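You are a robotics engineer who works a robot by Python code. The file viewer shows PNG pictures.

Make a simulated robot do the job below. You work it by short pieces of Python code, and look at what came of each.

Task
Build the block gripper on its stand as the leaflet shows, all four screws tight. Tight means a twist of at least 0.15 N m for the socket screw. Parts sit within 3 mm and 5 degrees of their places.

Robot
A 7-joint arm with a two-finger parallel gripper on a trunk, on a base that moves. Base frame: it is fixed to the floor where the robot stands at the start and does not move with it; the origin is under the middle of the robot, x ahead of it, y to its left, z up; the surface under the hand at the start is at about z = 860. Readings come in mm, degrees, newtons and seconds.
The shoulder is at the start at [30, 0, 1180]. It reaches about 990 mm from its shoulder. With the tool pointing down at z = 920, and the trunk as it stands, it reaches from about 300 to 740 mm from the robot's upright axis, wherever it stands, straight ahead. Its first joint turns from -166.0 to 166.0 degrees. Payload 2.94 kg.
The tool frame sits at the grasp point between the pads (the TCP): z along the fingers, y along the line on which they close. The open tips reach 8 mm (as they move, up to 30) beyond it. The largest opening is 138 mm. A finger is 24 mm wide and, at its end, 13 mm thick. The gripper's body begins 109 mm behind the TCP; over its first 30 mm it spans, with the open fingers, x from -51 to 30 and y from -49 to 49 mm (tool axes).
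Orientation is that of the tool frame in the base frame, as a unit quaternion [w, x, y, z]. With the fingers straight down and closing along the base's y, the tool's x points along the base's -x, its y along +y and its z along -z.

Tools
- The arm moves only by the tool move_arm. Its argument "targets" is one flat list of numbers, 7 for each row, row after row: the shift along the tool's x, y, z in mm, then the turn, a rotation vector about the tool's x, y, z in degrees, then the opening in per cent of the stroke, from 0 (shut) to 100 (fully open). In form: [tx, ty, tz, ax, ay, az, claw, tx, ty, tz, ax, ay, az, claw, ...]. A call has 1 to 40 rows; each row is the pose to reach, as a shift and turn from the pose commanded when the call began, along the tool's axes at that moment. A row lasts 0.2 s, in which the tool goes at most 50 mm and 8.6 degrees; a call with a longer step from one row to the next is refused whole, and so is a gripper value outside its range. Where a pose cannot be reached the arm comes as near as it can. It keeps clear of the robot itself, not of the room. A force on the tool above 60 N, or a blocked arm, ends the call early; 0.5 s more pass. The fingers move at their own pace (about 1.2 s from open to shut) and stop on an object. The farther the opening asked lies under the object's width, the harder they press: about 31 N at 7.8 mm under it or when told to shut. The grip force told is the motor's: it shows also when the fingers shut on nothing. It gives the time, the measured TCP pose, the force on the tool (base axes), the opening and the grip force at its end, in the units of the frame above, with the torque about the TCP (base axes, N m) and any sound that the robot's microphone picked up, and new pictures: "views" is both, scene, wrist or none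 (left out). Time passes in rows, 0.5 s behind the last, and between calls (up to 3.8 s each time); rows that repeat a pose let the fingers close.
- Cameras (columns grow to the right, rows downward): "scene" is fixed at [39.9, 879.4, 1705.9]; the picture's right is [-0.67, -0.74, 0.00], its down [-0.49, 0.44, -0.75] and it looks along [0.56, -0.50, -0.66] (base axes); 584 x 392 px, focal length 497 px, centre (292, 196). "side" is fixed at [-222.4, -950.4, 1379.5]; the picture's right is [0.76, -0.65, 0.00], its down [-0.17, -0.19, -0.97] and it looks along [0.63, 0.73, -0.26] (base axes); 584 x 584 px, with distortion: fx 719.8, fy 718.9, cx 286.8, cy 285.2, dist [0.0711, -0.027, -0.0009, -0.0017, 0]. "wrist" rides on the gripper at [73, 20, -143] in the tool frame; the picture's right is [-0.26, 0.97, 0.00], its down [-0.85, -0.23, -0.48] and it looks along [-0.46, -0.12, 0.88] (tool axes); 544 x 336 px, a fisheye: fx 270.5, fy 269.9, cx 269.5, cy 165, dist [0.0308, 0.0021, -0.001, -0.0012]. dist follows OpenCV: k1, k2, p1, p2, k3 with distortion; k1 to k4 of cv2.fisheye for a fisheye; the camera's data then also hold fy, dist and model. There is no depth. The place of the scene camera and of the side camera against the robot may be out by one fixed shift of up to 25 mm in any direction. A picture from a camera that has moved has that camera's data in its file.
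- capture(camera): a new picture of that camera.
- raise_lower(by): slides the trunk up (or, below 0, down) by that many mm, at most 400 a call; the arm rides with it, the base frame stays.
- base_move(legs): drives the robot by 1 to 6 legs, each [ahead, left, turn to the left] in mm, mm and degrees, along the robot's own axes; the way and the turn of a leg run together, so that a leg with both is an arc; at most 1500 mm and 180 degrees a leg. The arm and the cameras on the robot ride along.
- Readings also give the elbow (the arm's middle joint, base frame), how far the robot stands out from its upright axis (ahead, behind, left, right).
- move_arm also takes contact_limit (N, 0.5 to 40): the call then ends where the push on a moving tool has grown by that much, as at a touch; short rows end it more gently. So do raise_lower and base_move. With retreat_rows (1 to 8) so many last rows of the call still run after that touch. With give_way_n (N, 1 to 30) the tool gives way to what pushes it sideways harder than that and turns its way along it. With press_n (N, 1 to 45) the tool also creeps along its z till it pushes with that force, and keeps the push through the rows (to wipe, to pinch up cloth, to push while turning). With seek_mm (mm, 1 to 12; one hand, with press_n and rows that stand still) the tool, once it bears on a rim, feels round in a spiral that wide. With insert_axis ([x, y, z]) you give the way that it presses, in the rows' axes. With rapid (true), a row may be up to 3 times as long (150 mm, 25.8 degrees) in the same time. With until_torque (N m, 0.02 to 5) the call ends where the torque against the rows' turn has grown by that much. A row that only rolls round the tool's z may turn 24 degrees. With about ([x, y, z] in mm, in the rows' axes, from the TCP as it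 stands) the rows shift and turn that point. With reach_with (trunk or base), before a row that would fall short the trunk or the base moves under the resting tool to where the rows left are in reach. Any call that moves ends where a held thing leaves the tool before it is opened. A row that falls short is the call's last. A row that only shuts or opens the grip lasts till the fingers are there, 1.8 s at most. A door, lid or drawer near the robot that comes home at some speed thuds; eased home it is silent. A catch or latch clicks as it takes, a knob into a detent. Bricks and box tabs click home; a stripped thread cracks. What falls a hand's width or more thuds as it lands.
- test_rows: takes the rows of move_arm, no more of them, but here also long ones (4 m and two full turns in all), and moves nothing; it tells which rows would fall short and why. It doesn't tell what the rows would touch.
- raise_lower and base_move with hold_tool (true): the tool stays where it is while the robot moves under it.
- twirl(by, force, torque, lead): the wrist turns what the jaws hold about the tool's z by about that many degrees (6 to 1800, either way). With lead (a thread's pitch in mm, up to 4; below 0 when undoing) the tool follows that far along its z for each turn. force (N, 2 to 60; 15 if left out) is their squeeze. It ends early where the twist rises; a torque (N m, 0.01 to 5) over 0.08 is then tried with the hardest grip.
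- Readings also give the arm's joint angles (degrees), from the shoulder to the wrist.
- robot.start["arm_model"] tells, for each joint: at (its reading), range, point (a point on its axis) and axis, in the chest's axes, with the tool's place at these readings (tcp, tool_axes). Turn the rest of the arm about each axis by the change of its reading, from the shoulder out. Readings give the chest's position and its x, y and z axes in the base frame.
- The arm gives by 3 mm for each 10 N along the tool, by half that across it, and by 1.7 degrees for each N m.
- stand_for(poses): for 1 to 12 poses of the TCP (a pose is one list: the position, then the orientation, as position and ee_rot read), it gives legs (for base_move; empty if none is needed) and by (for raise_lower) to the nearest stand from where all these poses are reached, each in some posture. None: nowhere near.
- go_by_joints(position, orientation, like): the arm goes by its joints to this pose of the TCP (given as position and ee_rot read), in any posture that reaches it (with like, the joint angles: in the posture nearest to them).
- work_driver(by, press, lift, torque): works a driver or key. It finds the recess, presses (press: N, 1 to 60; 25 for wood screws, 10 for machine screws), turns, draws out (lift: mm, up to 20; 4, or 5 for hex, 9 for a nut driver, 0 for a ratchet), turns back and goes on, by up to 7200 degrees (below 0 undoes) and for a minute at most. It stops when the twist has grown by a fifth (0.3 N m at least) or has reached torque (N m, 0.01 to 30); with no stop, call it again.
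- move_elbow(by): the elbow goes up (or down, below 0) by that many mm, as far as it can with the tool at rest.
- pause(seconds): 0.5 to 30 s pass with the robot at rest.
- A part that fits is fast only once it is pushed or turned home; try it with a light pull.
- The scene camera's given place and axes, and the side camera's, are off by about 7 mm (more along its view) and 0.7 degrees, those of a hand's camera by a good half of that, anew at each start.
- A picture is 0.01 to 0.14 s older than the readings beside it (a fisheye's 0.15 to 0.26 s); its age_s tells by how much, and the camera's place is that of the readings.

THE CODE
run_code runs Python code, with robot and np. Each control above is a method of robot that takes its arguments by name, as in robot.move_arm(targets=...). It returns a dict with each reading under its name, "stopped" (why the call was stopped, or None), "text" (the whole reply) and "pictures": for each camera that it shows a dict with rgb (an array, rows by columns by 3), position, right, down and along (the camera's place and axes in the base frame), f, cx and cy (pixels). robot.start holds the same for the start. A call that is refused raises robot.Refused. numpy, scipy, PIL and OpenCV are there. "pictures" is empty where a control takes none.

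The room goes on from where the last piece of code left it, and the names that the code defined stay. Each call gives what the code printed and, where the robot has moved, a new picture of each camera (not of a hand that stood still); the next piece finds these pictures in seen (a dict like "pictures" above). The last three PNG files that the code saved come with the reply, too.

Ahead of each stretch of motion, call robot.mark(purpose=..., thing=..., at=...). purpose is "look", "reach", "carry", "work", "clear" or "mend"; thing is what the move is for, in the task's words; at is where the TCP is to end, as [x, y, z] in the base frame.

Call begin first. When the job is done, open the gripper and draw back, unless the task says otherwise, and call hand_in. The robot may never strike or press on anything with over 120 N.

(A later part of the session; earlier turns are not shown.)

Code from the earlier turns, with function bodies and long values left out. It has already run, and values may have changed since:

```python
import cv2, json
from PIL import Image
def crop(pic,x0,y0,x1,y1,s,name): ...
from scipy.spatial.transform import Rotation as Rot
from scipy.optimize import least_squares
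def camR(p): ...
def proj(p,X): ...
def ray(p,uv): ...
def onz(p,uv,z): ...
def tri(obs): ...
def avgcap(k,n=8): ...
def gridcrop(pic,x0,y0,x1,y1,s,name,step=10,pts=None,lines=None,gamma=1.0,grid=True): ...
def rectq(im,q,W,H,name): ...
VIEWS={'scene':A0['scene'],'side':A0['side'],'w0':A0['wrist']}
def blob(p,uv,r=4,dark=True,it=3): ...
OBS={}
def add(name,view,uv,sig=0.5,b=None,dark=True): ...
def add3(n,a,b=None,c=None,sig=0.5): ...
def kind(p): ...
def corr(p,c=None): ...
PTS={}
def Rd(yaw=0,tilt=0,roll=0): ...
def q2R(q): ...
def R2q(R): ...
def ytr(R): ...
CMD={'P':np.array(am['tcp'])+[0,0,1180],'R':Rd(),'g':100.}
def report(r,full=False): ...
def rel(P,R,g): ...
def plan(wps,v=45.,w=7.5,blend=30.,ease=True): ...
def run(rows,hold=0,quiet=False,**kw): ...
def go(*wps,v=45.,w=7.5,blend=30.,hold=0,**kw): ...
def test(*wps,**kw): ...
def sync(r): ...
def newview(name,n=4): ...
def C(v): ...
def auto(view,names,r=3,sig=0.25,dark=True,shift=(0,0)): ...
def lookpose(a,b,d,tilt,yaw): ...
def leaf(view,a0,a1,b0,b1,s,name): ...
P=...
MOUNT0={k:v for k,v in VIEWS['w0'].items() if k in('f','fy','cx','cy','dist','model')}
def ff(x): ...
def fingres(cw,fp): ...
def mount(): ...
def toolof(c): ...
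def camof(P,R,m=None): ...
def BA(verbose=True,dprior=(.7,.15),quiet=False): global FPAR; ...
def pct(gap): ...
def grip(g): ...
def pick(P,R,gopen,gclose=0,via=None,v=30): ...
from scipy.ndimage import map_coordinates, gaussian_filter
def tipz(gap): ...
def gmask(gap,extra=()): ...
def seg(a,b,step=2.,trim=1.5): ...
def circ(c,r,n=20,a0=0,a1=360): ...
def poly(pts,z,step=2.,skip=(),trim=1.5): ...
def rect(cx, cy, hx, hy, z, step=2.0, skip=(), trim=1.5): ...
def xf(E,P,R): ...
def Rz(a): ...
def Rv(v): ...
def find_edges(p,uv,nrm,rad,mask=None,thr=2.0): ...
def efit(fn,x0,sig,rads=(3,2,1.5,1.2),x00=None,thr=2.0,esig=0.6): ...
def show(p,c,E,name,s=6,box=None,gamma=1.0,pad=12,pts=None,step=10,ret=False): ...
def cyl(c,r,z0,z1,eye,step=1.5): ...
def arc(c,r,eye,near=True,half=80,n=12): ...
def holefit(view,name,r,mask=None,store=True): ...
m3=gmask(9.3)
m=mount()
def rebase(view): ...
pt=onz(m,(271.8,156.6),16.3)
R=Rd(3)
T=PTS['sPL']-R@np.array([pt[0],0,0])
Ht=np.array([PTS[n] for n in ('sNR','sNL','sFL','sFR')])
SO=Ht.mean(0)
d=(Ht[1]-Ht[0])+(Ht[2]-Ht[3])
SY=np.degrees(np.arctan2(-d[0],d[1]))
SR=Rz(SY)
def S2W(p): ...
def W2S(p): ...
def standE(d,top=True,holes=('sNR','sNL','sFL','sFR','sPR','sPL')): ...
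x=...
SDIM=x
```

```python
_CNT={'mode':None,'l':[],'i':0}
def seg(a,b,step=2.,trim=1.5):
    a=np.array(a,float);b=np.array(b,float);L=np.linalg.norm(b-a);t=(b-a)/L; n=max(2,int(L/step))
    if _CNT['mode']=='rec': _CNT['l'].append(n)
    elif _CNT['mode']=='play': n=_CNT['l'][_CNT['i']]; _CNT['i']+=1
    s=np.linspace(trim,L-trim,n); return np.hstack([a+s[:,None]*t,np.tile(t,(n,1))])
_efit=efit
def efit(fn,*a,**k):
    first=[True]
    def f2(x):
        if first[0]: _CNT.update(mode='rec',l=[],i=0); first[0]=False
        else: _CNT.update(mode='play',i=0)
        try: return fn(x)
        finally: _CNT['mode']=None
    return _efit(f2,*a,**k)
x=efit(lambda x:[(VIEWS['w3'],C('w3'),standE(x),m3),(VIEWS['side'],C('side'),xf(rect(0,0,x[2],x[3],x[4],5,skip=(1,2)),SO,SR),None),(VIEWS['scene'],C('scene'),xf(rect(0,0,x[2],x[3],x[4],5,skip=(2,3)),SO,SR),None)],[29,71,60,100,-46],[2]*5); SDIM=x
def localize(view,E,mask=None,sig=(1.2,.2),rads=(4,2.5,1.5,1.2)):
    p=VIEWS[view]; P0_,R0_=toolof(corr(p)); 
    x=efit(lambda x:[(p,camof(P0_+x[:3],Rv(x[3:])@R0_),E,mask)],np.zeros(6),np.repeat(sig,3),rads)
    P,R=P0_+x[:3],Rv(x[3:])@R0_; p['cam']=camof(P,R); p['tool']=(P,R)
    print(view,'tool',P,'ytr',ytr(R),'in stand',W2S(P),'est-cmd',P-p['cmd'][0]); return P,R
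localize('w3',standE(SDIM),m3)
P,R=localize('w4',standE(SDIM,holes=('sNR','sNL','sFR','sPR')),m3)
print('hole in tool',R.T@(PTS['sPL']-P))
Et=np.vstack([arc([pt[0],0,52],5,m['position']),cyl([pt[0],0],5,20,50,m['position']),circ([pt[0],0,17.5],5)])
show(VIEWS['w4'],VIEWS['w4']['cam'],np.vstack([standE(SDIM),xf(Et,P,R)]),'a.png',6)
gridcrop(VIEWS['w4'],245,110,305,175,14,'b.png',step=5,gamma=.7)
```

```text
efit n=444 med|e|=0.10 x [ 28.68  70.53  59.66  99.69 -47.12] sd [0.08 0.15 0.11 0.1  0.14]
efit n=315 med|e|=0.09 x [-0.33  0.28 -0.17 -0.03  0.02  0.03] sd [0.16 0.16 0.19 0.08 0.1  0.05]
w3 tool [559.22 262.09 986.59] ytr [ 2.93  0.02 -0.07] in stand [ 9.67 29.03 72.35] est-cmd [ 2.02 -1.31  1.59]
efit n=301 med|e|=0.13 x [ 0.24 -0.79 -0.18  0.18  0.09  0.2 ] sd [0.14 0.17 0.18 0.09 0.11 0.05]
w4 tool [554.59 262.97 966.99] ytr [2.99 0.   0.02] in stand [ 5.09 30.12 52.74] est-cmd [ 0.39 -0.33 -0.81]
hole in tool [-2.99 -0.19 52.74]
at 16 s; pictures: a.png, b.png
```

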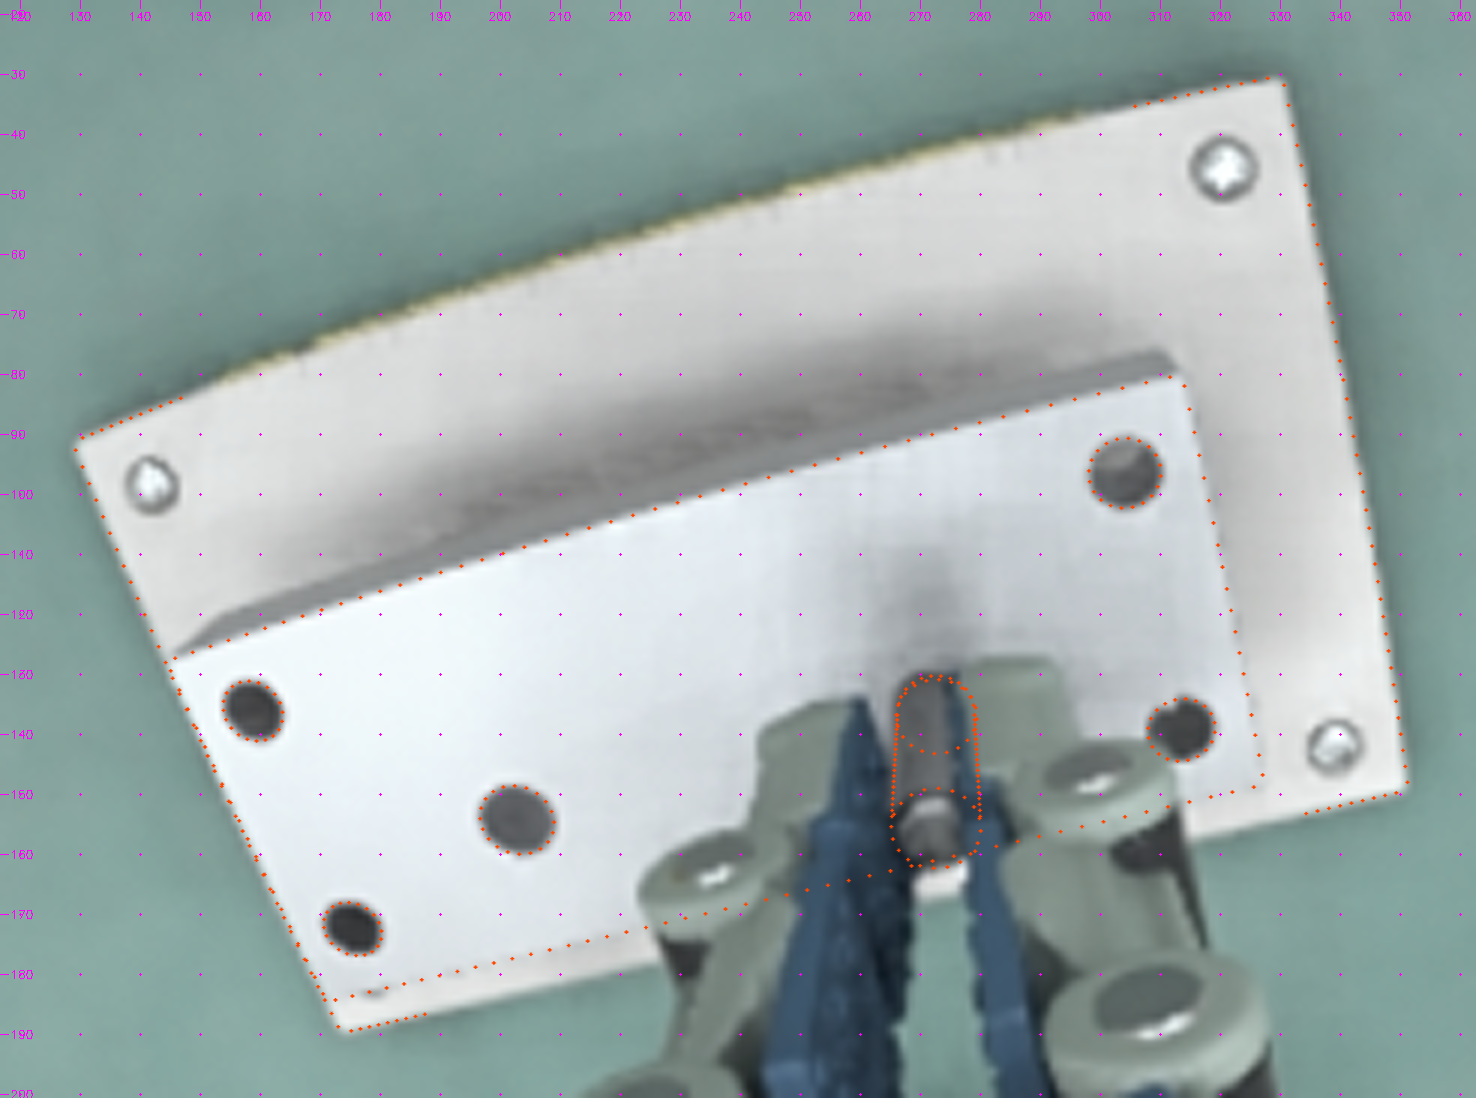

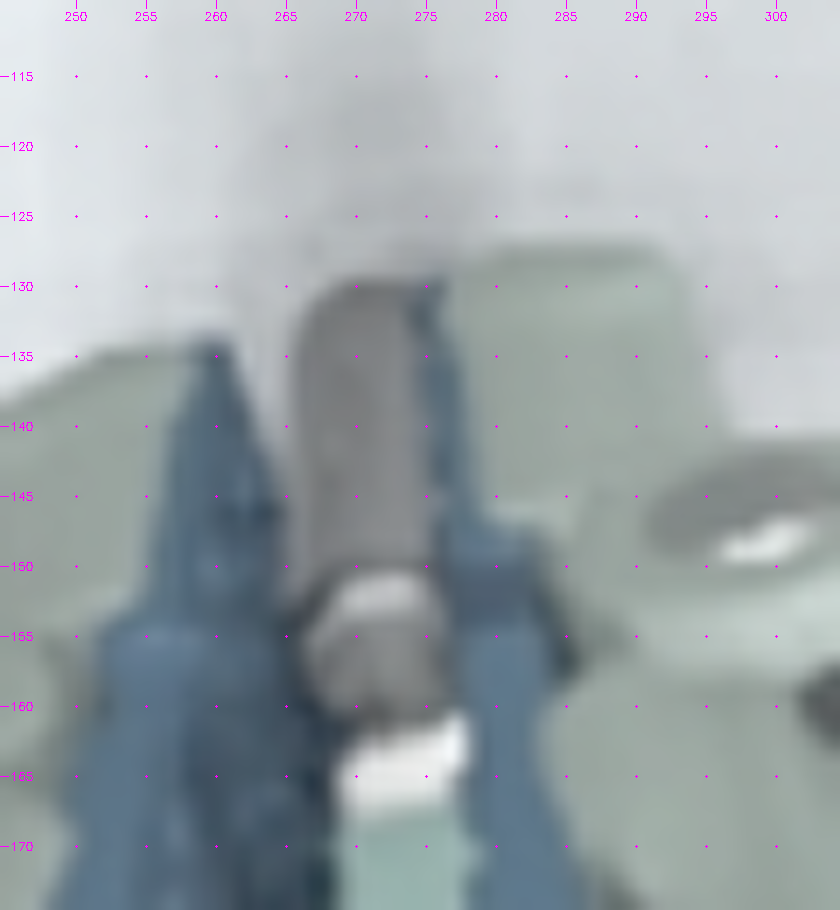

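```python
rebase('w4') if False else None
CMD['P']=P.copy(); R=Rd(3)
go((P+[1.5,-0.1,0.4],R,0),ease=False) if False else run([(P+[1.5,-0.1,0.4],R,0)])
def press(n,seek=None,rows=6,**kw):
    if seek: kw['seek_mm']=seek
    r=robot.move_arm(targets=[0,0,0,0,0,0,CMD['g']]*rows,press_n=n,**kw); CMD['P']=np.array(r['position']); report(r)
    ex=[l for l in r['text'].split('\n') if l.split(':')[0] not in r]
    if ex: print('   TEXT',ex)
    return r
robot.mark(purpose='work',thing='press first dowel pin home',at=[556,263,952])
r=press(20,2.5,rows=3)
```

```text
t 16.5 stop None P [555.7 263.1 968.9] ytr [ 2.86 -0.   -0.11] P-cmd [-0.39  0.23  1.51] F [0.4, 0.6, 0.1] T [0.0, -0.03, -0.01] gap 9.3 gf 31.0 
   q [-33.1, 18.8, -24.9, 129.3, 13.5, 34.3, -5.0] trunk [-400.0, 54.0] {"joints allow a turn about the tool's z of": [220.0, -240.0]}
t 26.9 stop stopped in row 3: it sank and bears again, or is held from two sides; the commanded pose is now the measured one P [558.7 263.2 947.6] ytr [ 3.24 -1.9   1.89] P-cmd [0. 0. 0.] F [-1.7, -0.1, 1.2] T [-0.02, 0.06, 0.0] gap 9.3 gf 31.1 
   q [-27.2, 22.8, -20.8, 127.7, 17.8, 34.0, -10.8] trunk [-400.0, 53.0] {'mean force': [1.27, 0.72, 6.48], "joints allow a turn about the tool's z of": [220.0, -240.0], 'the tool went since the first touch': [2.0, -1.3, -0.3], 'stopped in row 3': 'it sank and bears again, or is held from two sides; the commanded pose is now the measured one'}
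at 27 s; pictures: scene, wrist, side
```

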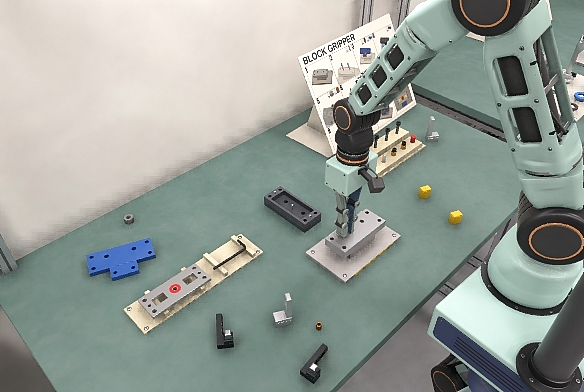

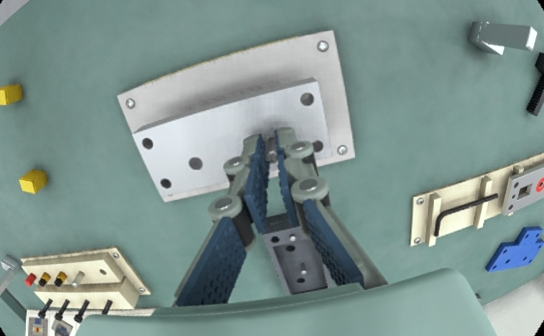

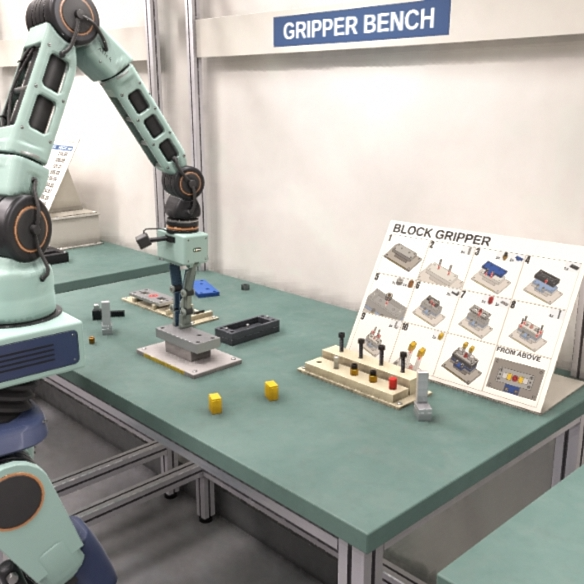

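```python
CMD['R']=q2R(r['ee_rot'])
newview('w5',4); SD={k:avgcap(k,3) for k in ('scene','side')}
P,R=localize('w5',standE(SDIM,holes=('sNR','sNL','sFR','sPR')),m3)
print('hole in tool',R.T@(PTS['sPL']-P))
for h in (16,18,20): print(h,proj(VIEWS['w5']['cam'],PTS['sPL']+[0,0,h]))
gridcrop(VIEWS['w5'],245,110,305,175,14,'a.png',step=5,gamma=.7)
gridcrop(SD['side'],160,295,210,345,14,'b.png',step=5)
```

```text
efit n=303 med|e|=0.12 x [-0.14 -0.13 -0.16  0.28  0.01  0.21] sd [0.09 0.14 0.15 0.1  0.09 0.05]
w5 tool [558.66 261.55 947.11] ytr [ 3.33 -1.92  2.11] in stand [ 9.09 28.51 32.86] est-cmd [-0.04 -1.65 -0.49]
hole in tool [-0.11  0.25 32.91]
16 [[272.81 152.67]]
18 [[272.9  153.88]]
20 [[272.99 155.12]]
at 27 s; pictures: a.png, b.png
```

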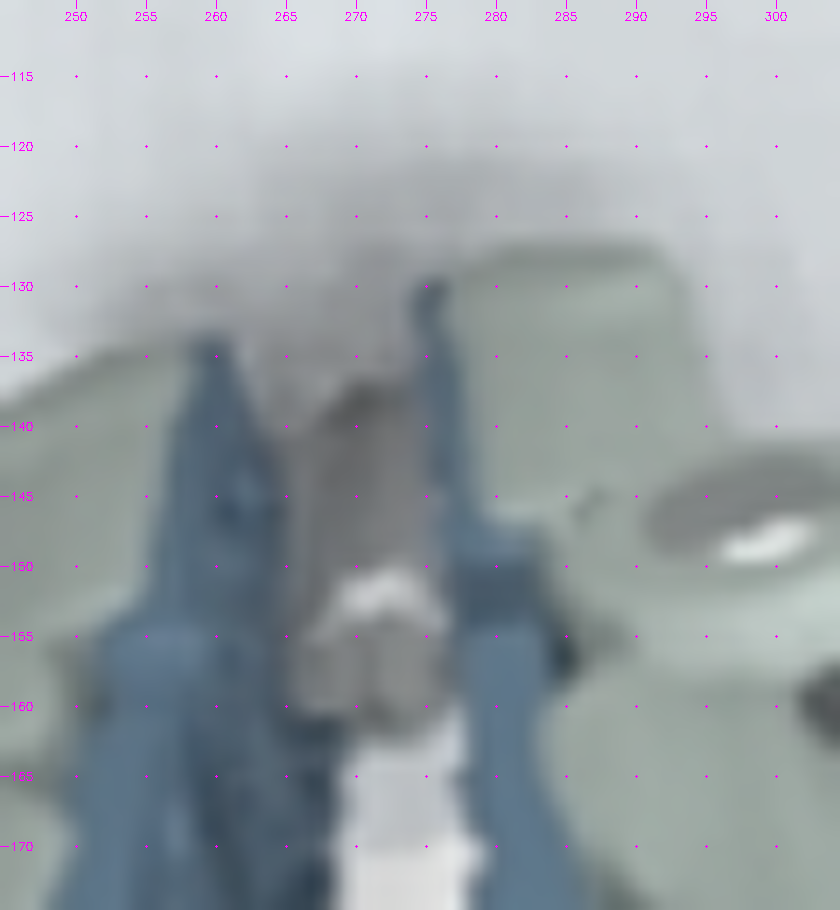

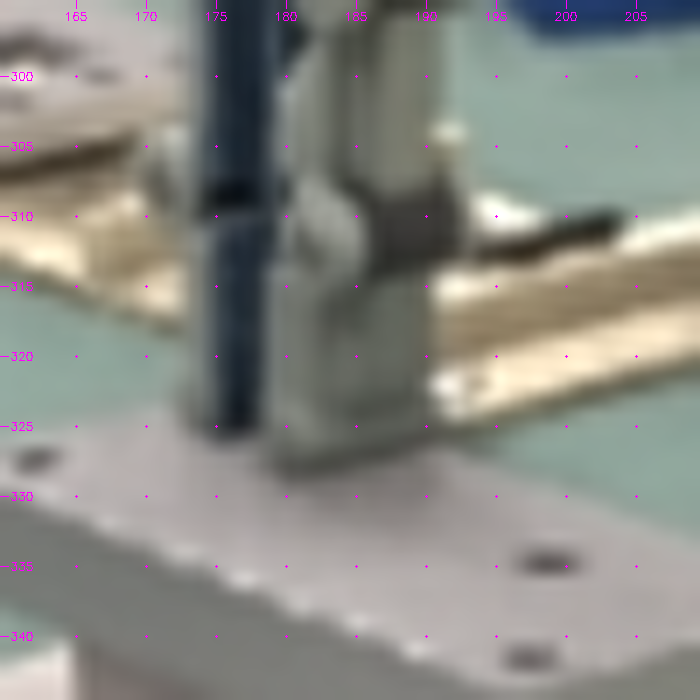

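```python
CMD['P']=P.copy(); CMD['R']=R.copy(); R=Rd(3)
robot.mark(purpose='clear',thing='first dowel pin',at=[559,262,980])
p2=PTS['pin2']
rows=[grip(18)]*2; r=run(rows,quiet=True)
robot.mark(purpose='reach',thing='second dowel pin',at=[702,-45.5,918])
go((CMD['P']+[0,0,40],R,18),([p2[0]-15,p2[1]+30,975],R,18),([p2[0],p2[1],945],R,18),([p2[0],p2[1],938],R,18))
newview('w6',4)
def rackE():
    return np.vstack([circ(PTS[n],r,16) for n,r in (('pin2',4.2),)])
pts=proj(corr(VIEWS['w6']),np.array(list(PTS.values())))
gridcrop(VIEWS['w6'],120,60,400,260,5,'a.png',step=10,pts=pts)
```

```text
t 30.4 stop None P [702.9 -45.6 940.7] ytr [ 2.86  0.34 -0.24] P-cmd [ 0.83 -0.03  2.7 ] F [0.5, -0.4, -0.6] T [0.0, -0.03, 0.0] gap 24.8 gf 0.0 
   q [10.3, 45.5, -22.7, 88.0, 21.0, 50.3, -43.6] trunk [-400.0, 53.0] {"joints allow a turn about the tool's z of": [240.0, -180.0]}
at 30 s; pictures: scene, wrist, side, a.png
```

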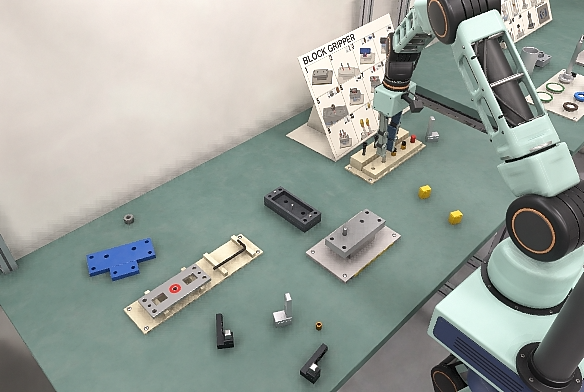

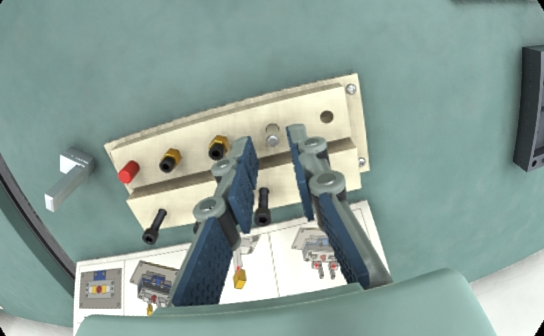

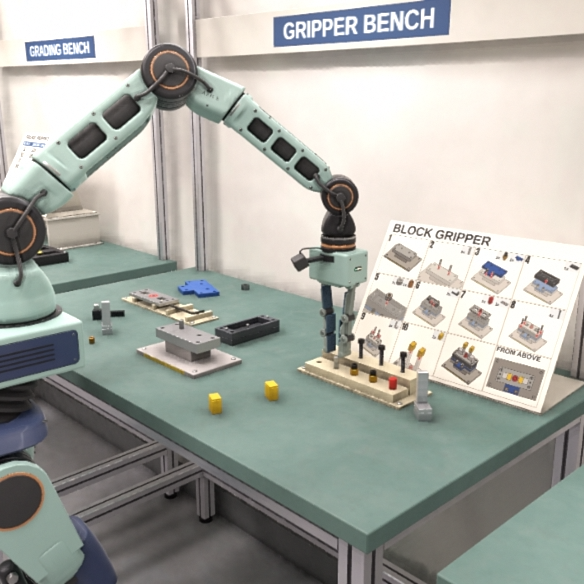

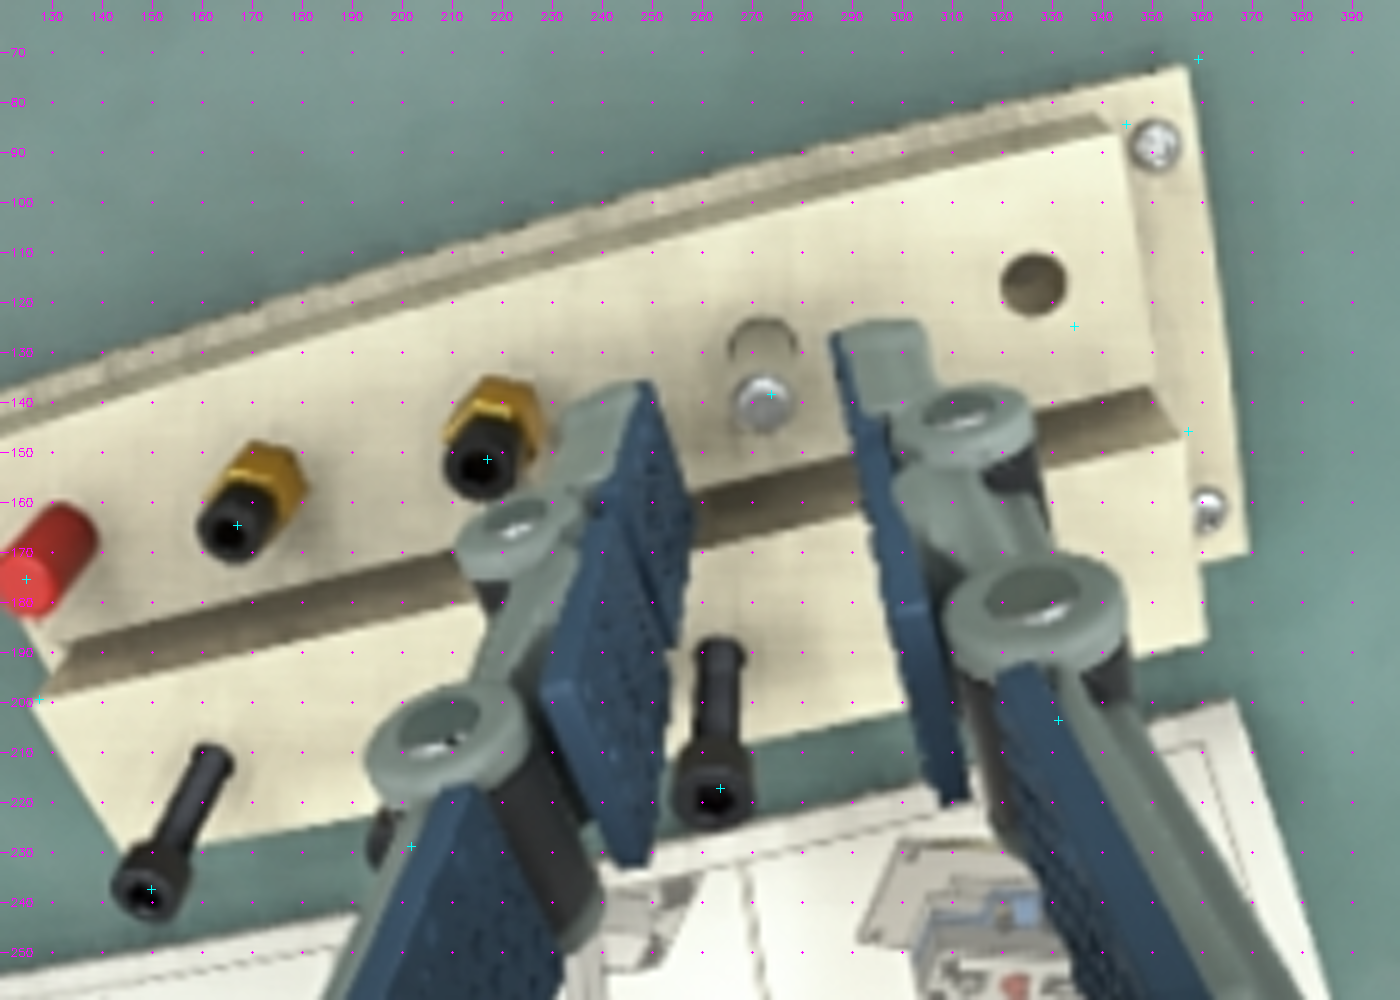

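```python
for n,uv in dict(pin2=(272.1,140.6),scr2=(262.2,218.6),scr4=(149,238.6),fit1=(215.5,153.2),fit2=(166,165.8),knob=(124.2,176.8),rkNL=(357,72.8),rkTNL=(343,86.2),rkUNL=(355.6,147.2),rkUNR=(125.3,199.6)).items(): add(n,'w6',uv,0.4)
add('rkFL','w6',(369.5,170),0.4); add('rkFL','w3',(162,266.4),0.5); add('rkFL','w1',(262,161.3),.5); add('rkFL','scene',(344,167),.5)
add('rkUFL','w6',(361.2,187.4),0.4); add('rkUFL','w1',(251.8,170.3),.5); add('rkUFL','scene',(350,156.2),.5); add('rkUFL','side',(335,344.3),.5); add('rkUFL','w0',(371.3,219),.5)
BA(['sPR','sPL','pin2','fit1','fit2','knob','scr1','scr2','scr3','scr4','rkNL','rkNR','rkFL','rkTNL','rkUNL','rkUFL','rkUNR'])
def resetstand():
    global SO,SY,SR
    Ht=np.array([PTS[n] for n in ('sNR','sNL','sFL','sFR')]); SO=Ht.mean(0); d=(Ht[1]-Ht[0])+(Ht[2]-Ht[3]); SY=np.degrees(np.arctan2(-d[0],d[1])); SR=Rz(SY); print(SO,SY)
resetstand()
P,R=toolof(C('w6')); print(P,ytr(R),R.T@(PTS['pin2']-P))
```

```text
wrist [-0.71 -2.47 -2.95 -0.04 -0.39 -0.21] sd [0.39 0.63 0.89 0.16 0.11 0.07] F [ 8.15 28.99 12.09  0.34]
scene 61 rms 0.19 [] 
side 60 rms 0.28 [] 
w0 38 rms 0.39 [] 
w1 32 rms 0.21 [] est-cmd [1.4  0.58 0.51] [ 0.04 -0.07  0.03]
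w3 14 rms 0.07 [] est-cmd [ 2.19 -1.39  1.48] [-0.03  0.01 -0.08]
w2 19 rms 0.18 [] est-cmd [ 1.22 -0.12  0.66] [-0.24 -0.27 -0.11]
w6 12 rms 0.24 [] est-cmd [ 0.99 -0.87  1.83] [ 0.06 -0.28 -0.  ]
sPR [560.6 203.  913.7] | sPL [557.9 262.9 913.7] | pin2 [702.9 -46.1 901.5] | fit1 [705.1 -91.2 899.1] | fit2 [ 707.2 -136.   899.1] | knob [ 709.3 -181.5  898.4] | scr1 [748.8 -13.6 930. ] | scr2 [750.7 -63.8 929.9] | scr3 [ 753.2 -114.3  930. ] | scr4 [ 756.2 -164.4  930. ] | rkNL [673.2  32.8 862.3] | rkNR [ 685.4 -218.6  862.3] | rkFL [768.7  37.3 863.8] | rkTNL [678.3  15.4 879.2] | rkUNL [725.8  17.4 892.9] | rkUFL [765.9  20.4 893.3] | rkUNR [ 736.8 -198.4  892.1] | 
[551.24 232.58 913.71] 2.7046061319802615
[703.06 -46.44 939.83] [3.   0.28 0.05] [ 0.32  0.3  38.31]
at 30 s; pictures: none, as the robot has not moved
```

```python
R=Rd(3); c0=CMD['P'].copy()
r=pick(c0+[-0.3,0.3,-21.5],R,18,v=20)
newview('w7',3)
if 5<r['finger_gap']<11:
    robot.mark(purpose='carry',thing='second dowel pin to the stand',at=[560,203,948])
    h=PTS['sPR']
    go((CMD['P']+[0,0,62],R,0),([h[0]+15,h[1]-25,990],R,0),([h[0],h[1],980],R,0),([h[0],h[1],970],R,0),hold=1)
    newview('w8',4)
    P,Rr=localize('w8',standE(SDIM,holes=('sNR','sNL','sFL','sFR')),m3)
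    print('hole in tool',Rr.T@(PTS['sPR']-P))
    gridcrop(VIEWS['w8'],245,110,305,175,14,'a.png',step=5,gamma=.7)
    gridcrop(VIEWS['w7'],245,110,305,175,14,'b.png',step=5,gamma=.7)
```

```text
t 32.1 stop None P [702.1 -44.7 917.5] ytr [ 2.86  0.34 -0.24] P-cmd [0.33 0.57 1.  ] F [-0.6, 0.1, -0.5] T [0.01, -0.01, 0.0] gap 9.5 gf 31.1 
   q [10.8, 47.5, -21.8, 88.5, 21.6, 47.8, -44.0] trunk [-400.0, 53.0] {'mean force': [0.13, -0.42, 0.36], "joints allow a turn about the tool's z of": [240.0, -180.0]}
t 34.6 stop None P [560.7 204.8 970.8] ytr [ 2.86  0.34 -0.24] P-cmd [0.12 1.83 0.8 ] F [-0.6, -0.1, -0.8] T [0.02, 0.01, -0.01] gap 9.5 gf 30.5 
   q [-23.0, 18.1, -24.1, 129.7, 12.7, 33.9, -13.9] trunk [-400.0, 53.0] {"joints allow a turn about the tool's z of": [230.0, -230.0]}
efit n=265 med|e|=0.11 x [ 1.16 -0.74 -1.93 -0.03  0.21  0.08] sd [0.16 0.18 0.18 0.09 0.13 0.05]
w8 tool [561.16 202.73 969.11] ytr [ 2.96  0.17 -0.16] in stand [  8.5  -30.28  55.4 ] est-cmd [ 0.59 -0.24 -0.89]
hole in tool [ 0.74  0.42 55.39]
at 35 s; pictures: scene, wrist, side, a.png, b.png
```

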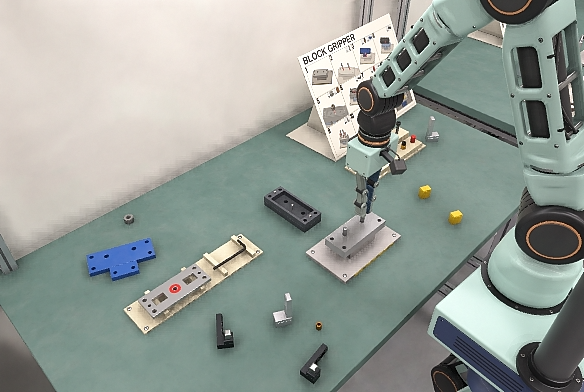

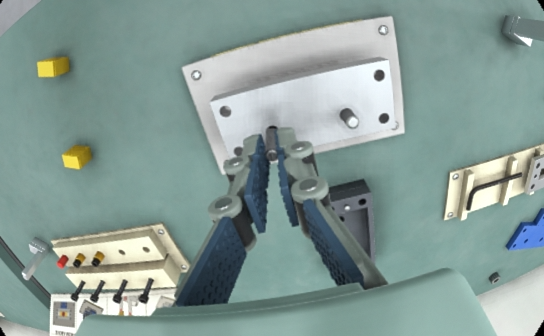

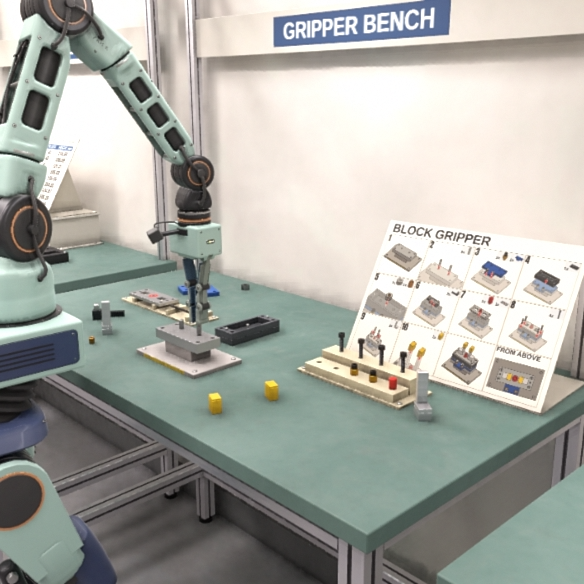

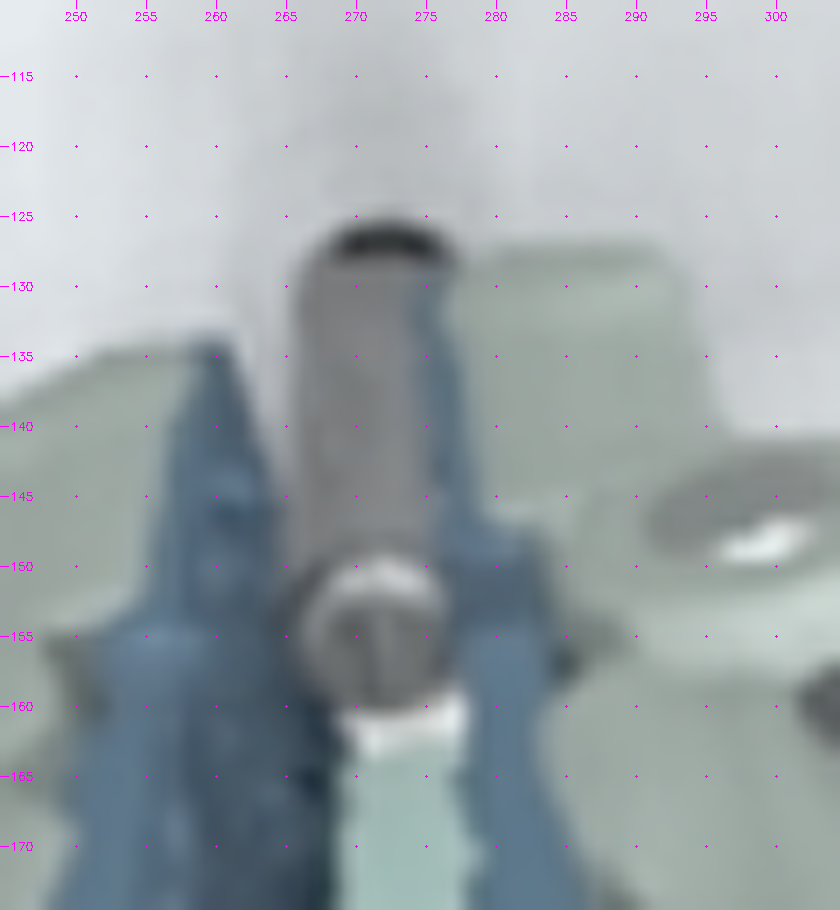

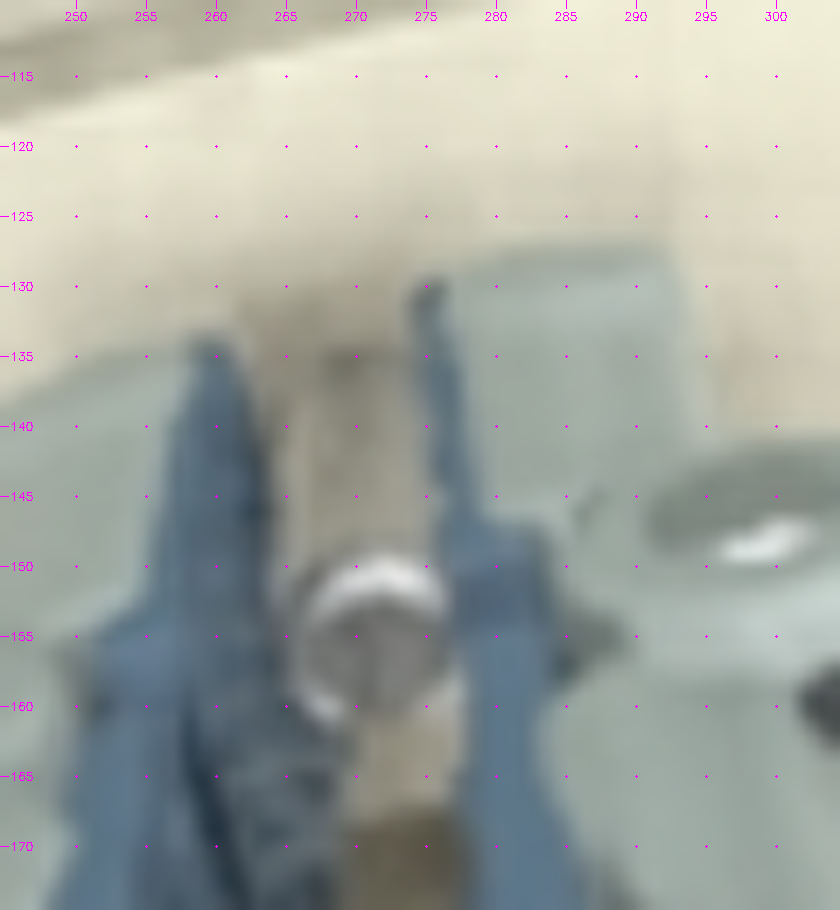

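```python
def slide(dxy,dz_free,dz_tot,limit=8,v=4.,R=None):
    R=CMD['R'] if R is None else R
    p=CMD['P']+[dxy[0],dxy[1],0]; g=CMD['g']
    rows=[(p+[0,0,-dz_free*.3],R,g),(p+[0,0,-dz_free*.7],R,g)]
    n=int(np.ceil((dz_tot-dz_free*.7)/v)); rows+=[(p+[0,0,-z],R,g) for z in np.linspace(dz_free*.7,dz_tot,n+1)[1:]]
    return run(rows,contact_limit=limit)
robot.mark(purpose='work',thing='push second dowel pin home',at=[560,203,946])
r=slide((-1.0,0.45),3,27,limit=10)
```

```text
t 37.1 stop stopped in row 9: the force on the tool changed by as much as was asked; the commanded pose now lies on the row's line, as far along as the tool got P [561.4 203.9 947.3] ytr [ 2.86  0.34 -0.24] P-cmd [0. 0. 0.] F [0.2, -1.0, 1.5] T [0.0, 0.02, 0.01] gap 9.5 gf 31.3 
   q [-21.1, 21.3, -22.1, 130.3, 15.3, 30.3, -16.1] trunk [-401.0, 53.0] {"joints allow a turn about the tool's z of": [230.0, -230.0], 'stopped in row 9': "the force on the tool changed by as much as was asked; the commanded pose now lies on the row's line, as far along as the tool got"}
   TEXT: []
at 37 s; pictures: scene, wrist, side
```

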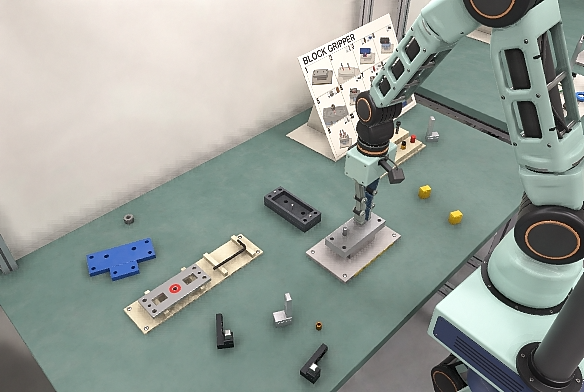

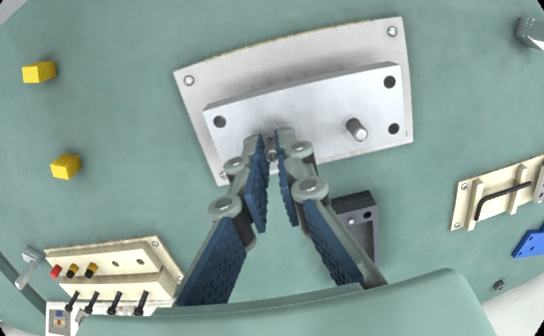

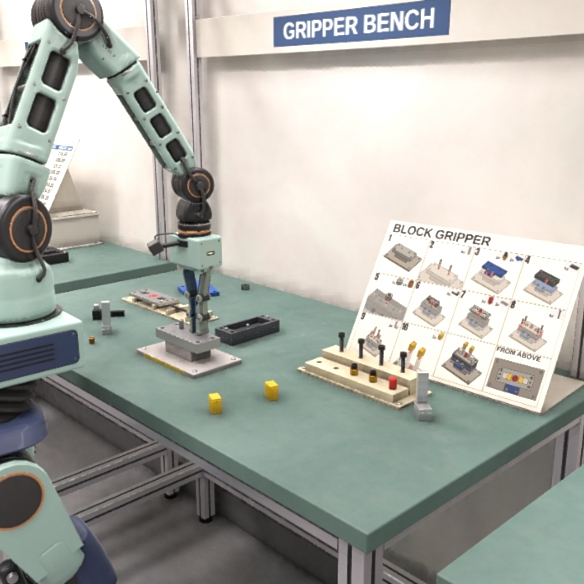

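```python
r=press(20,rows=5)
newview('w9',3); P,Rr=localize('w9',standE(SDIM,holes=('sNR','sNL','sFL')),m3)
p=CMD['P'].copy()
r=run([(p+[0,0,z],CMD['R'],0) for z in (2,4,6,7.5)],contact_limit=30)
```

```text
t 38.4 stop None P [561.7 204.  947. ] ytr [ 2.86  0.34 -0.12] P-cmd [0. 0. 0.] F [-1.0, 0.1, 19.7] T [0.03, 0.08, 0.03] gap 9.5 gf 31.0 
   q [-20.8, 21.5, -21.9, 130.2, 15.5, 30.2, -16.4] trunk [-401.0, 53.0] {'mean force': [-1.33, 0.14, 16.35], "joints allow a turn about the tool's z of": [230.0, -230.0]}
efit n=269 med|e|=0.11 x [-0.35 -0.29 -1.14  0.03  0.09  0.02] sd [0.1  0.14 0.14 0.08 0.11 0.05]
w9 tool [560.83 203.36 946.65] ytr [ 2.97  0.36 -0.04] in stand [  8.2  -29.64  32.95] est-cmd [-0.87 -0.64 -0.35]
t 39.5 stop None P [561.6 204.2 947.2] ytr [ 2.86  0.34 -0.24] P-cmd [-0.1  0.2 -7.3] F [1.7, -2.0, 0.0] T [-0.04, -0.03, 0.0] gap 9.5 gf 30.9 
   q [-21.2, 21.2, -22.1, 130.4, 15.2, 30.2, -15.9] trunk [-401.0, 53.0] {"joints allow a turn about the tool's z of": [230.0, -230.0]}
at 39 s; pictures: scene, wrist, side
```

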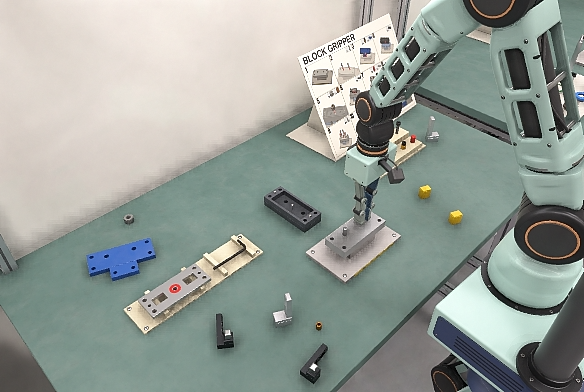

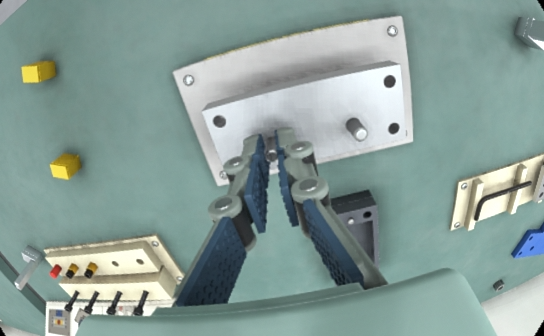

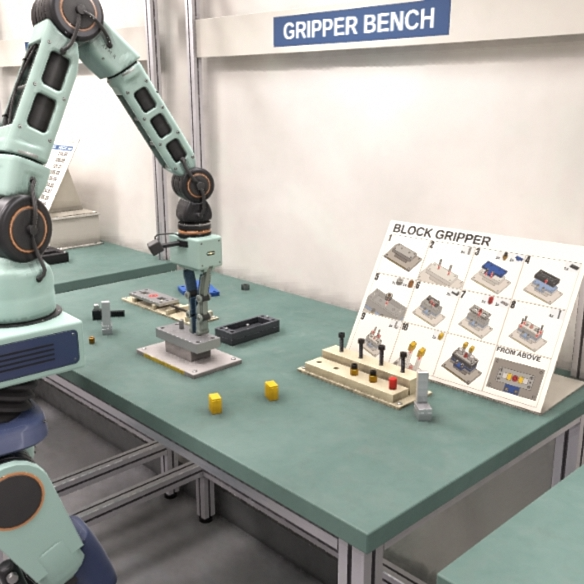

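```python
CMD['P']=P+[0,0,0.3]; p=CMD['P'].copy()
r=run([(p+[0,0,z],CMD['R'],0) for z in (1,2.2,2.2,2.2)])
newview('w9b',3); P,Rr=localize('w9b',standE(SDIM,holes=('sNR','sNL','sFL')),m3)
```

```text
t 40.3 stop None P [560.7 204.3 948.8] ytr [ 2.86  0.34 -0.24] P-cmd [-0.13  0.94 -0.35] F [0.7, -0.5, -2.0] T [-0.01, -0.01, 0.0] gap 9.5 gf 31.4 
   q [-21.2, 21.0, -22.2, 130.2, 15.0, 30.6, -15.8] trunk [-401.0, 53.0] {'mean force': [0.59, -0.28, -0.34], "joints allow a turn about the tool's z of": [230.0, -230.0]}
efit n=270 med|e|=0.11 x [-0.04  0.48 -1.17  0.1   0.17  0.07] sd [0.11 0.15 0.14 0.09 0.11 0.05]
w9b tool [560.82 203.49 949.  ] ytr [ 2.98  0.23 -0.07] in stand [  8.2 -29.5  35.3] est-cmd [-0.    0.13 -0.15]
at 40 s; pictures: scene, wrist, side
```

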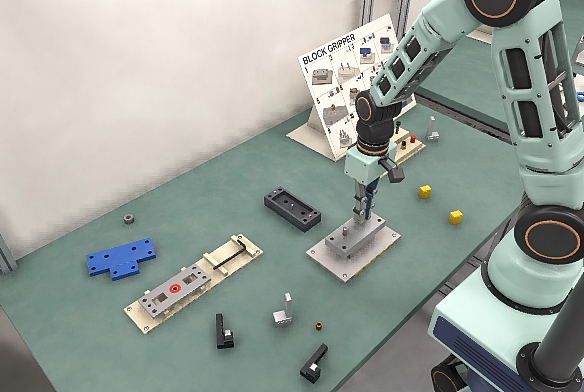

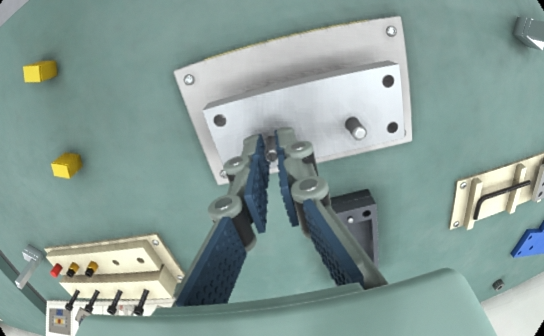

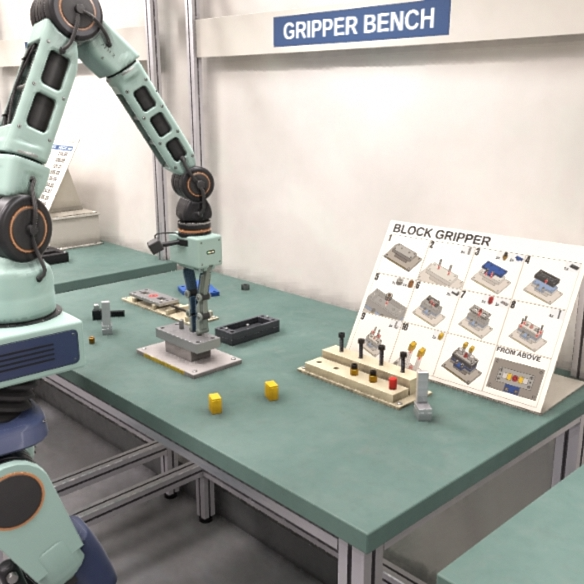

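```python
CMD['P']=P.copy()
r=run([(P+[0,0,-1.5],CMD['R'],0),(P+[0,0,-2.8],CMD['R'],0)]+[(P+[0,0,-2.8],CMD['R'],18)]*2)
Hp=np.array([PTS[n] for n in ('plNR','plNL','plFL','plFR')]); PO=Hp.mean(0); d=(Hp[1]-Hp[0])+(Hp[2]-Hp[3]); PY=np.degrees(np.arctan2(-d[0],d[1])); print(PO,PY,{n:(PTS[n]-PO)@Rz(PY) for n in('plPR','plPL','plTR','plTL','plNR')})
G=PO+Rz(PY)@[-15.5,0,0]
robot.mark(purpose='reach',thing='blue plate',at=[G[0],G[1],888])
go((CMD['P']+[0,0,35],None,18),([700,300,1010],Rd(40),60),([G[0],G[1]-270,960],Rd(PY+90),84))
def basemove(legs,**kw):
    r=robot.base_move(legs=legs,**kw); sync(r); report(r); print(r['robot x, y, heading'],r['chest position'])
    w=robot.capture(camera='wrist')['pictures']['wrist']
    Rm=camR(MOUNT0); R2=camR(w).T@Rm; P2=w['position']-R2@MOUNT0['position']
    CMD['P']=(CMD['P']+P2)/2; CMD['R']=Rot.from_matrix([CMD['R'],R2]).mean().as_matrix(); return r
r=basemove([[0,270,0]])
newview('w10',6)
pts=proj(corr(VIEWS['w10']),np.array(list(PTS.values())))
gridcrop(VIEWS['w10'],0,0,544,336,3,'a.png',step=20,pts=pts)
```

```text
t 41.8 stop None P [561.5 204.  947.8] ytr [ 2.86  0.34 -0.24] P-cmd [0.68 0.51 1.6 ] F [0.1, 0.3, -0.8] T [-0.02, 0.0, 0.01] gap 25.0 gf 0.0 
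   q [-21.0, 21.4, -22.0, 130.3, 15.3, 30.2, -16.1] trunk [-401.0, 53.0] {'mean force': [-0.15, 0.06, 0.35], "joints allow a turn about the tool's z of": [230.0, -230.0]}
[870.85 653.57 870.76] -18.174309873477235 {'plPR': array([  7.94, -30.34,   0.02]), 'plPL': array([ 7.87, 29.8 , -0.03]), 'plTR': array([-48.2 , -18.85,   0.61]), 'plTL': array([-47.84,  19.31,   0.37]), 'plNR': array([-18.12, -61.  ,  -0.4 ])}
t 44.7 stop None P [854.3 388.6 961.1] ytr [71.61 -0.2  -0.28] P-cmd [-1.82  0.2   1.1 ] F [0.1, 0.3, -0.6] T [-0.01, 0.01, 0.01] gap 115.7 gf 0.0 
   q [-18.4, 63.3, -5.0, 45.2, 4.5, 71.5, -57.2] trunk [-401.0, 53.0] {"joints allow a turn about the tool's z of": [240.0, -130.0]}
t 47.5 stop None P [855.5 659.8 961.7] ytr [71.45 -0.11 -0.35] P-cmd [0. 0. 0.] F [-0.4, 0.0, -1.6] T [-0.03, 0.0, 0.04] gap 115.7 gf 0.0 
   q [-18.4, 63.0, -5.0, 45.7, 4.5, 71.1, -57.2] trunk [-401.0, 53.0] {}
[171.6, 474.2, -0.3] [171.7, 472.5, 1180.3]
at 47 s; pictures: scene, wrist, side, a.png
```

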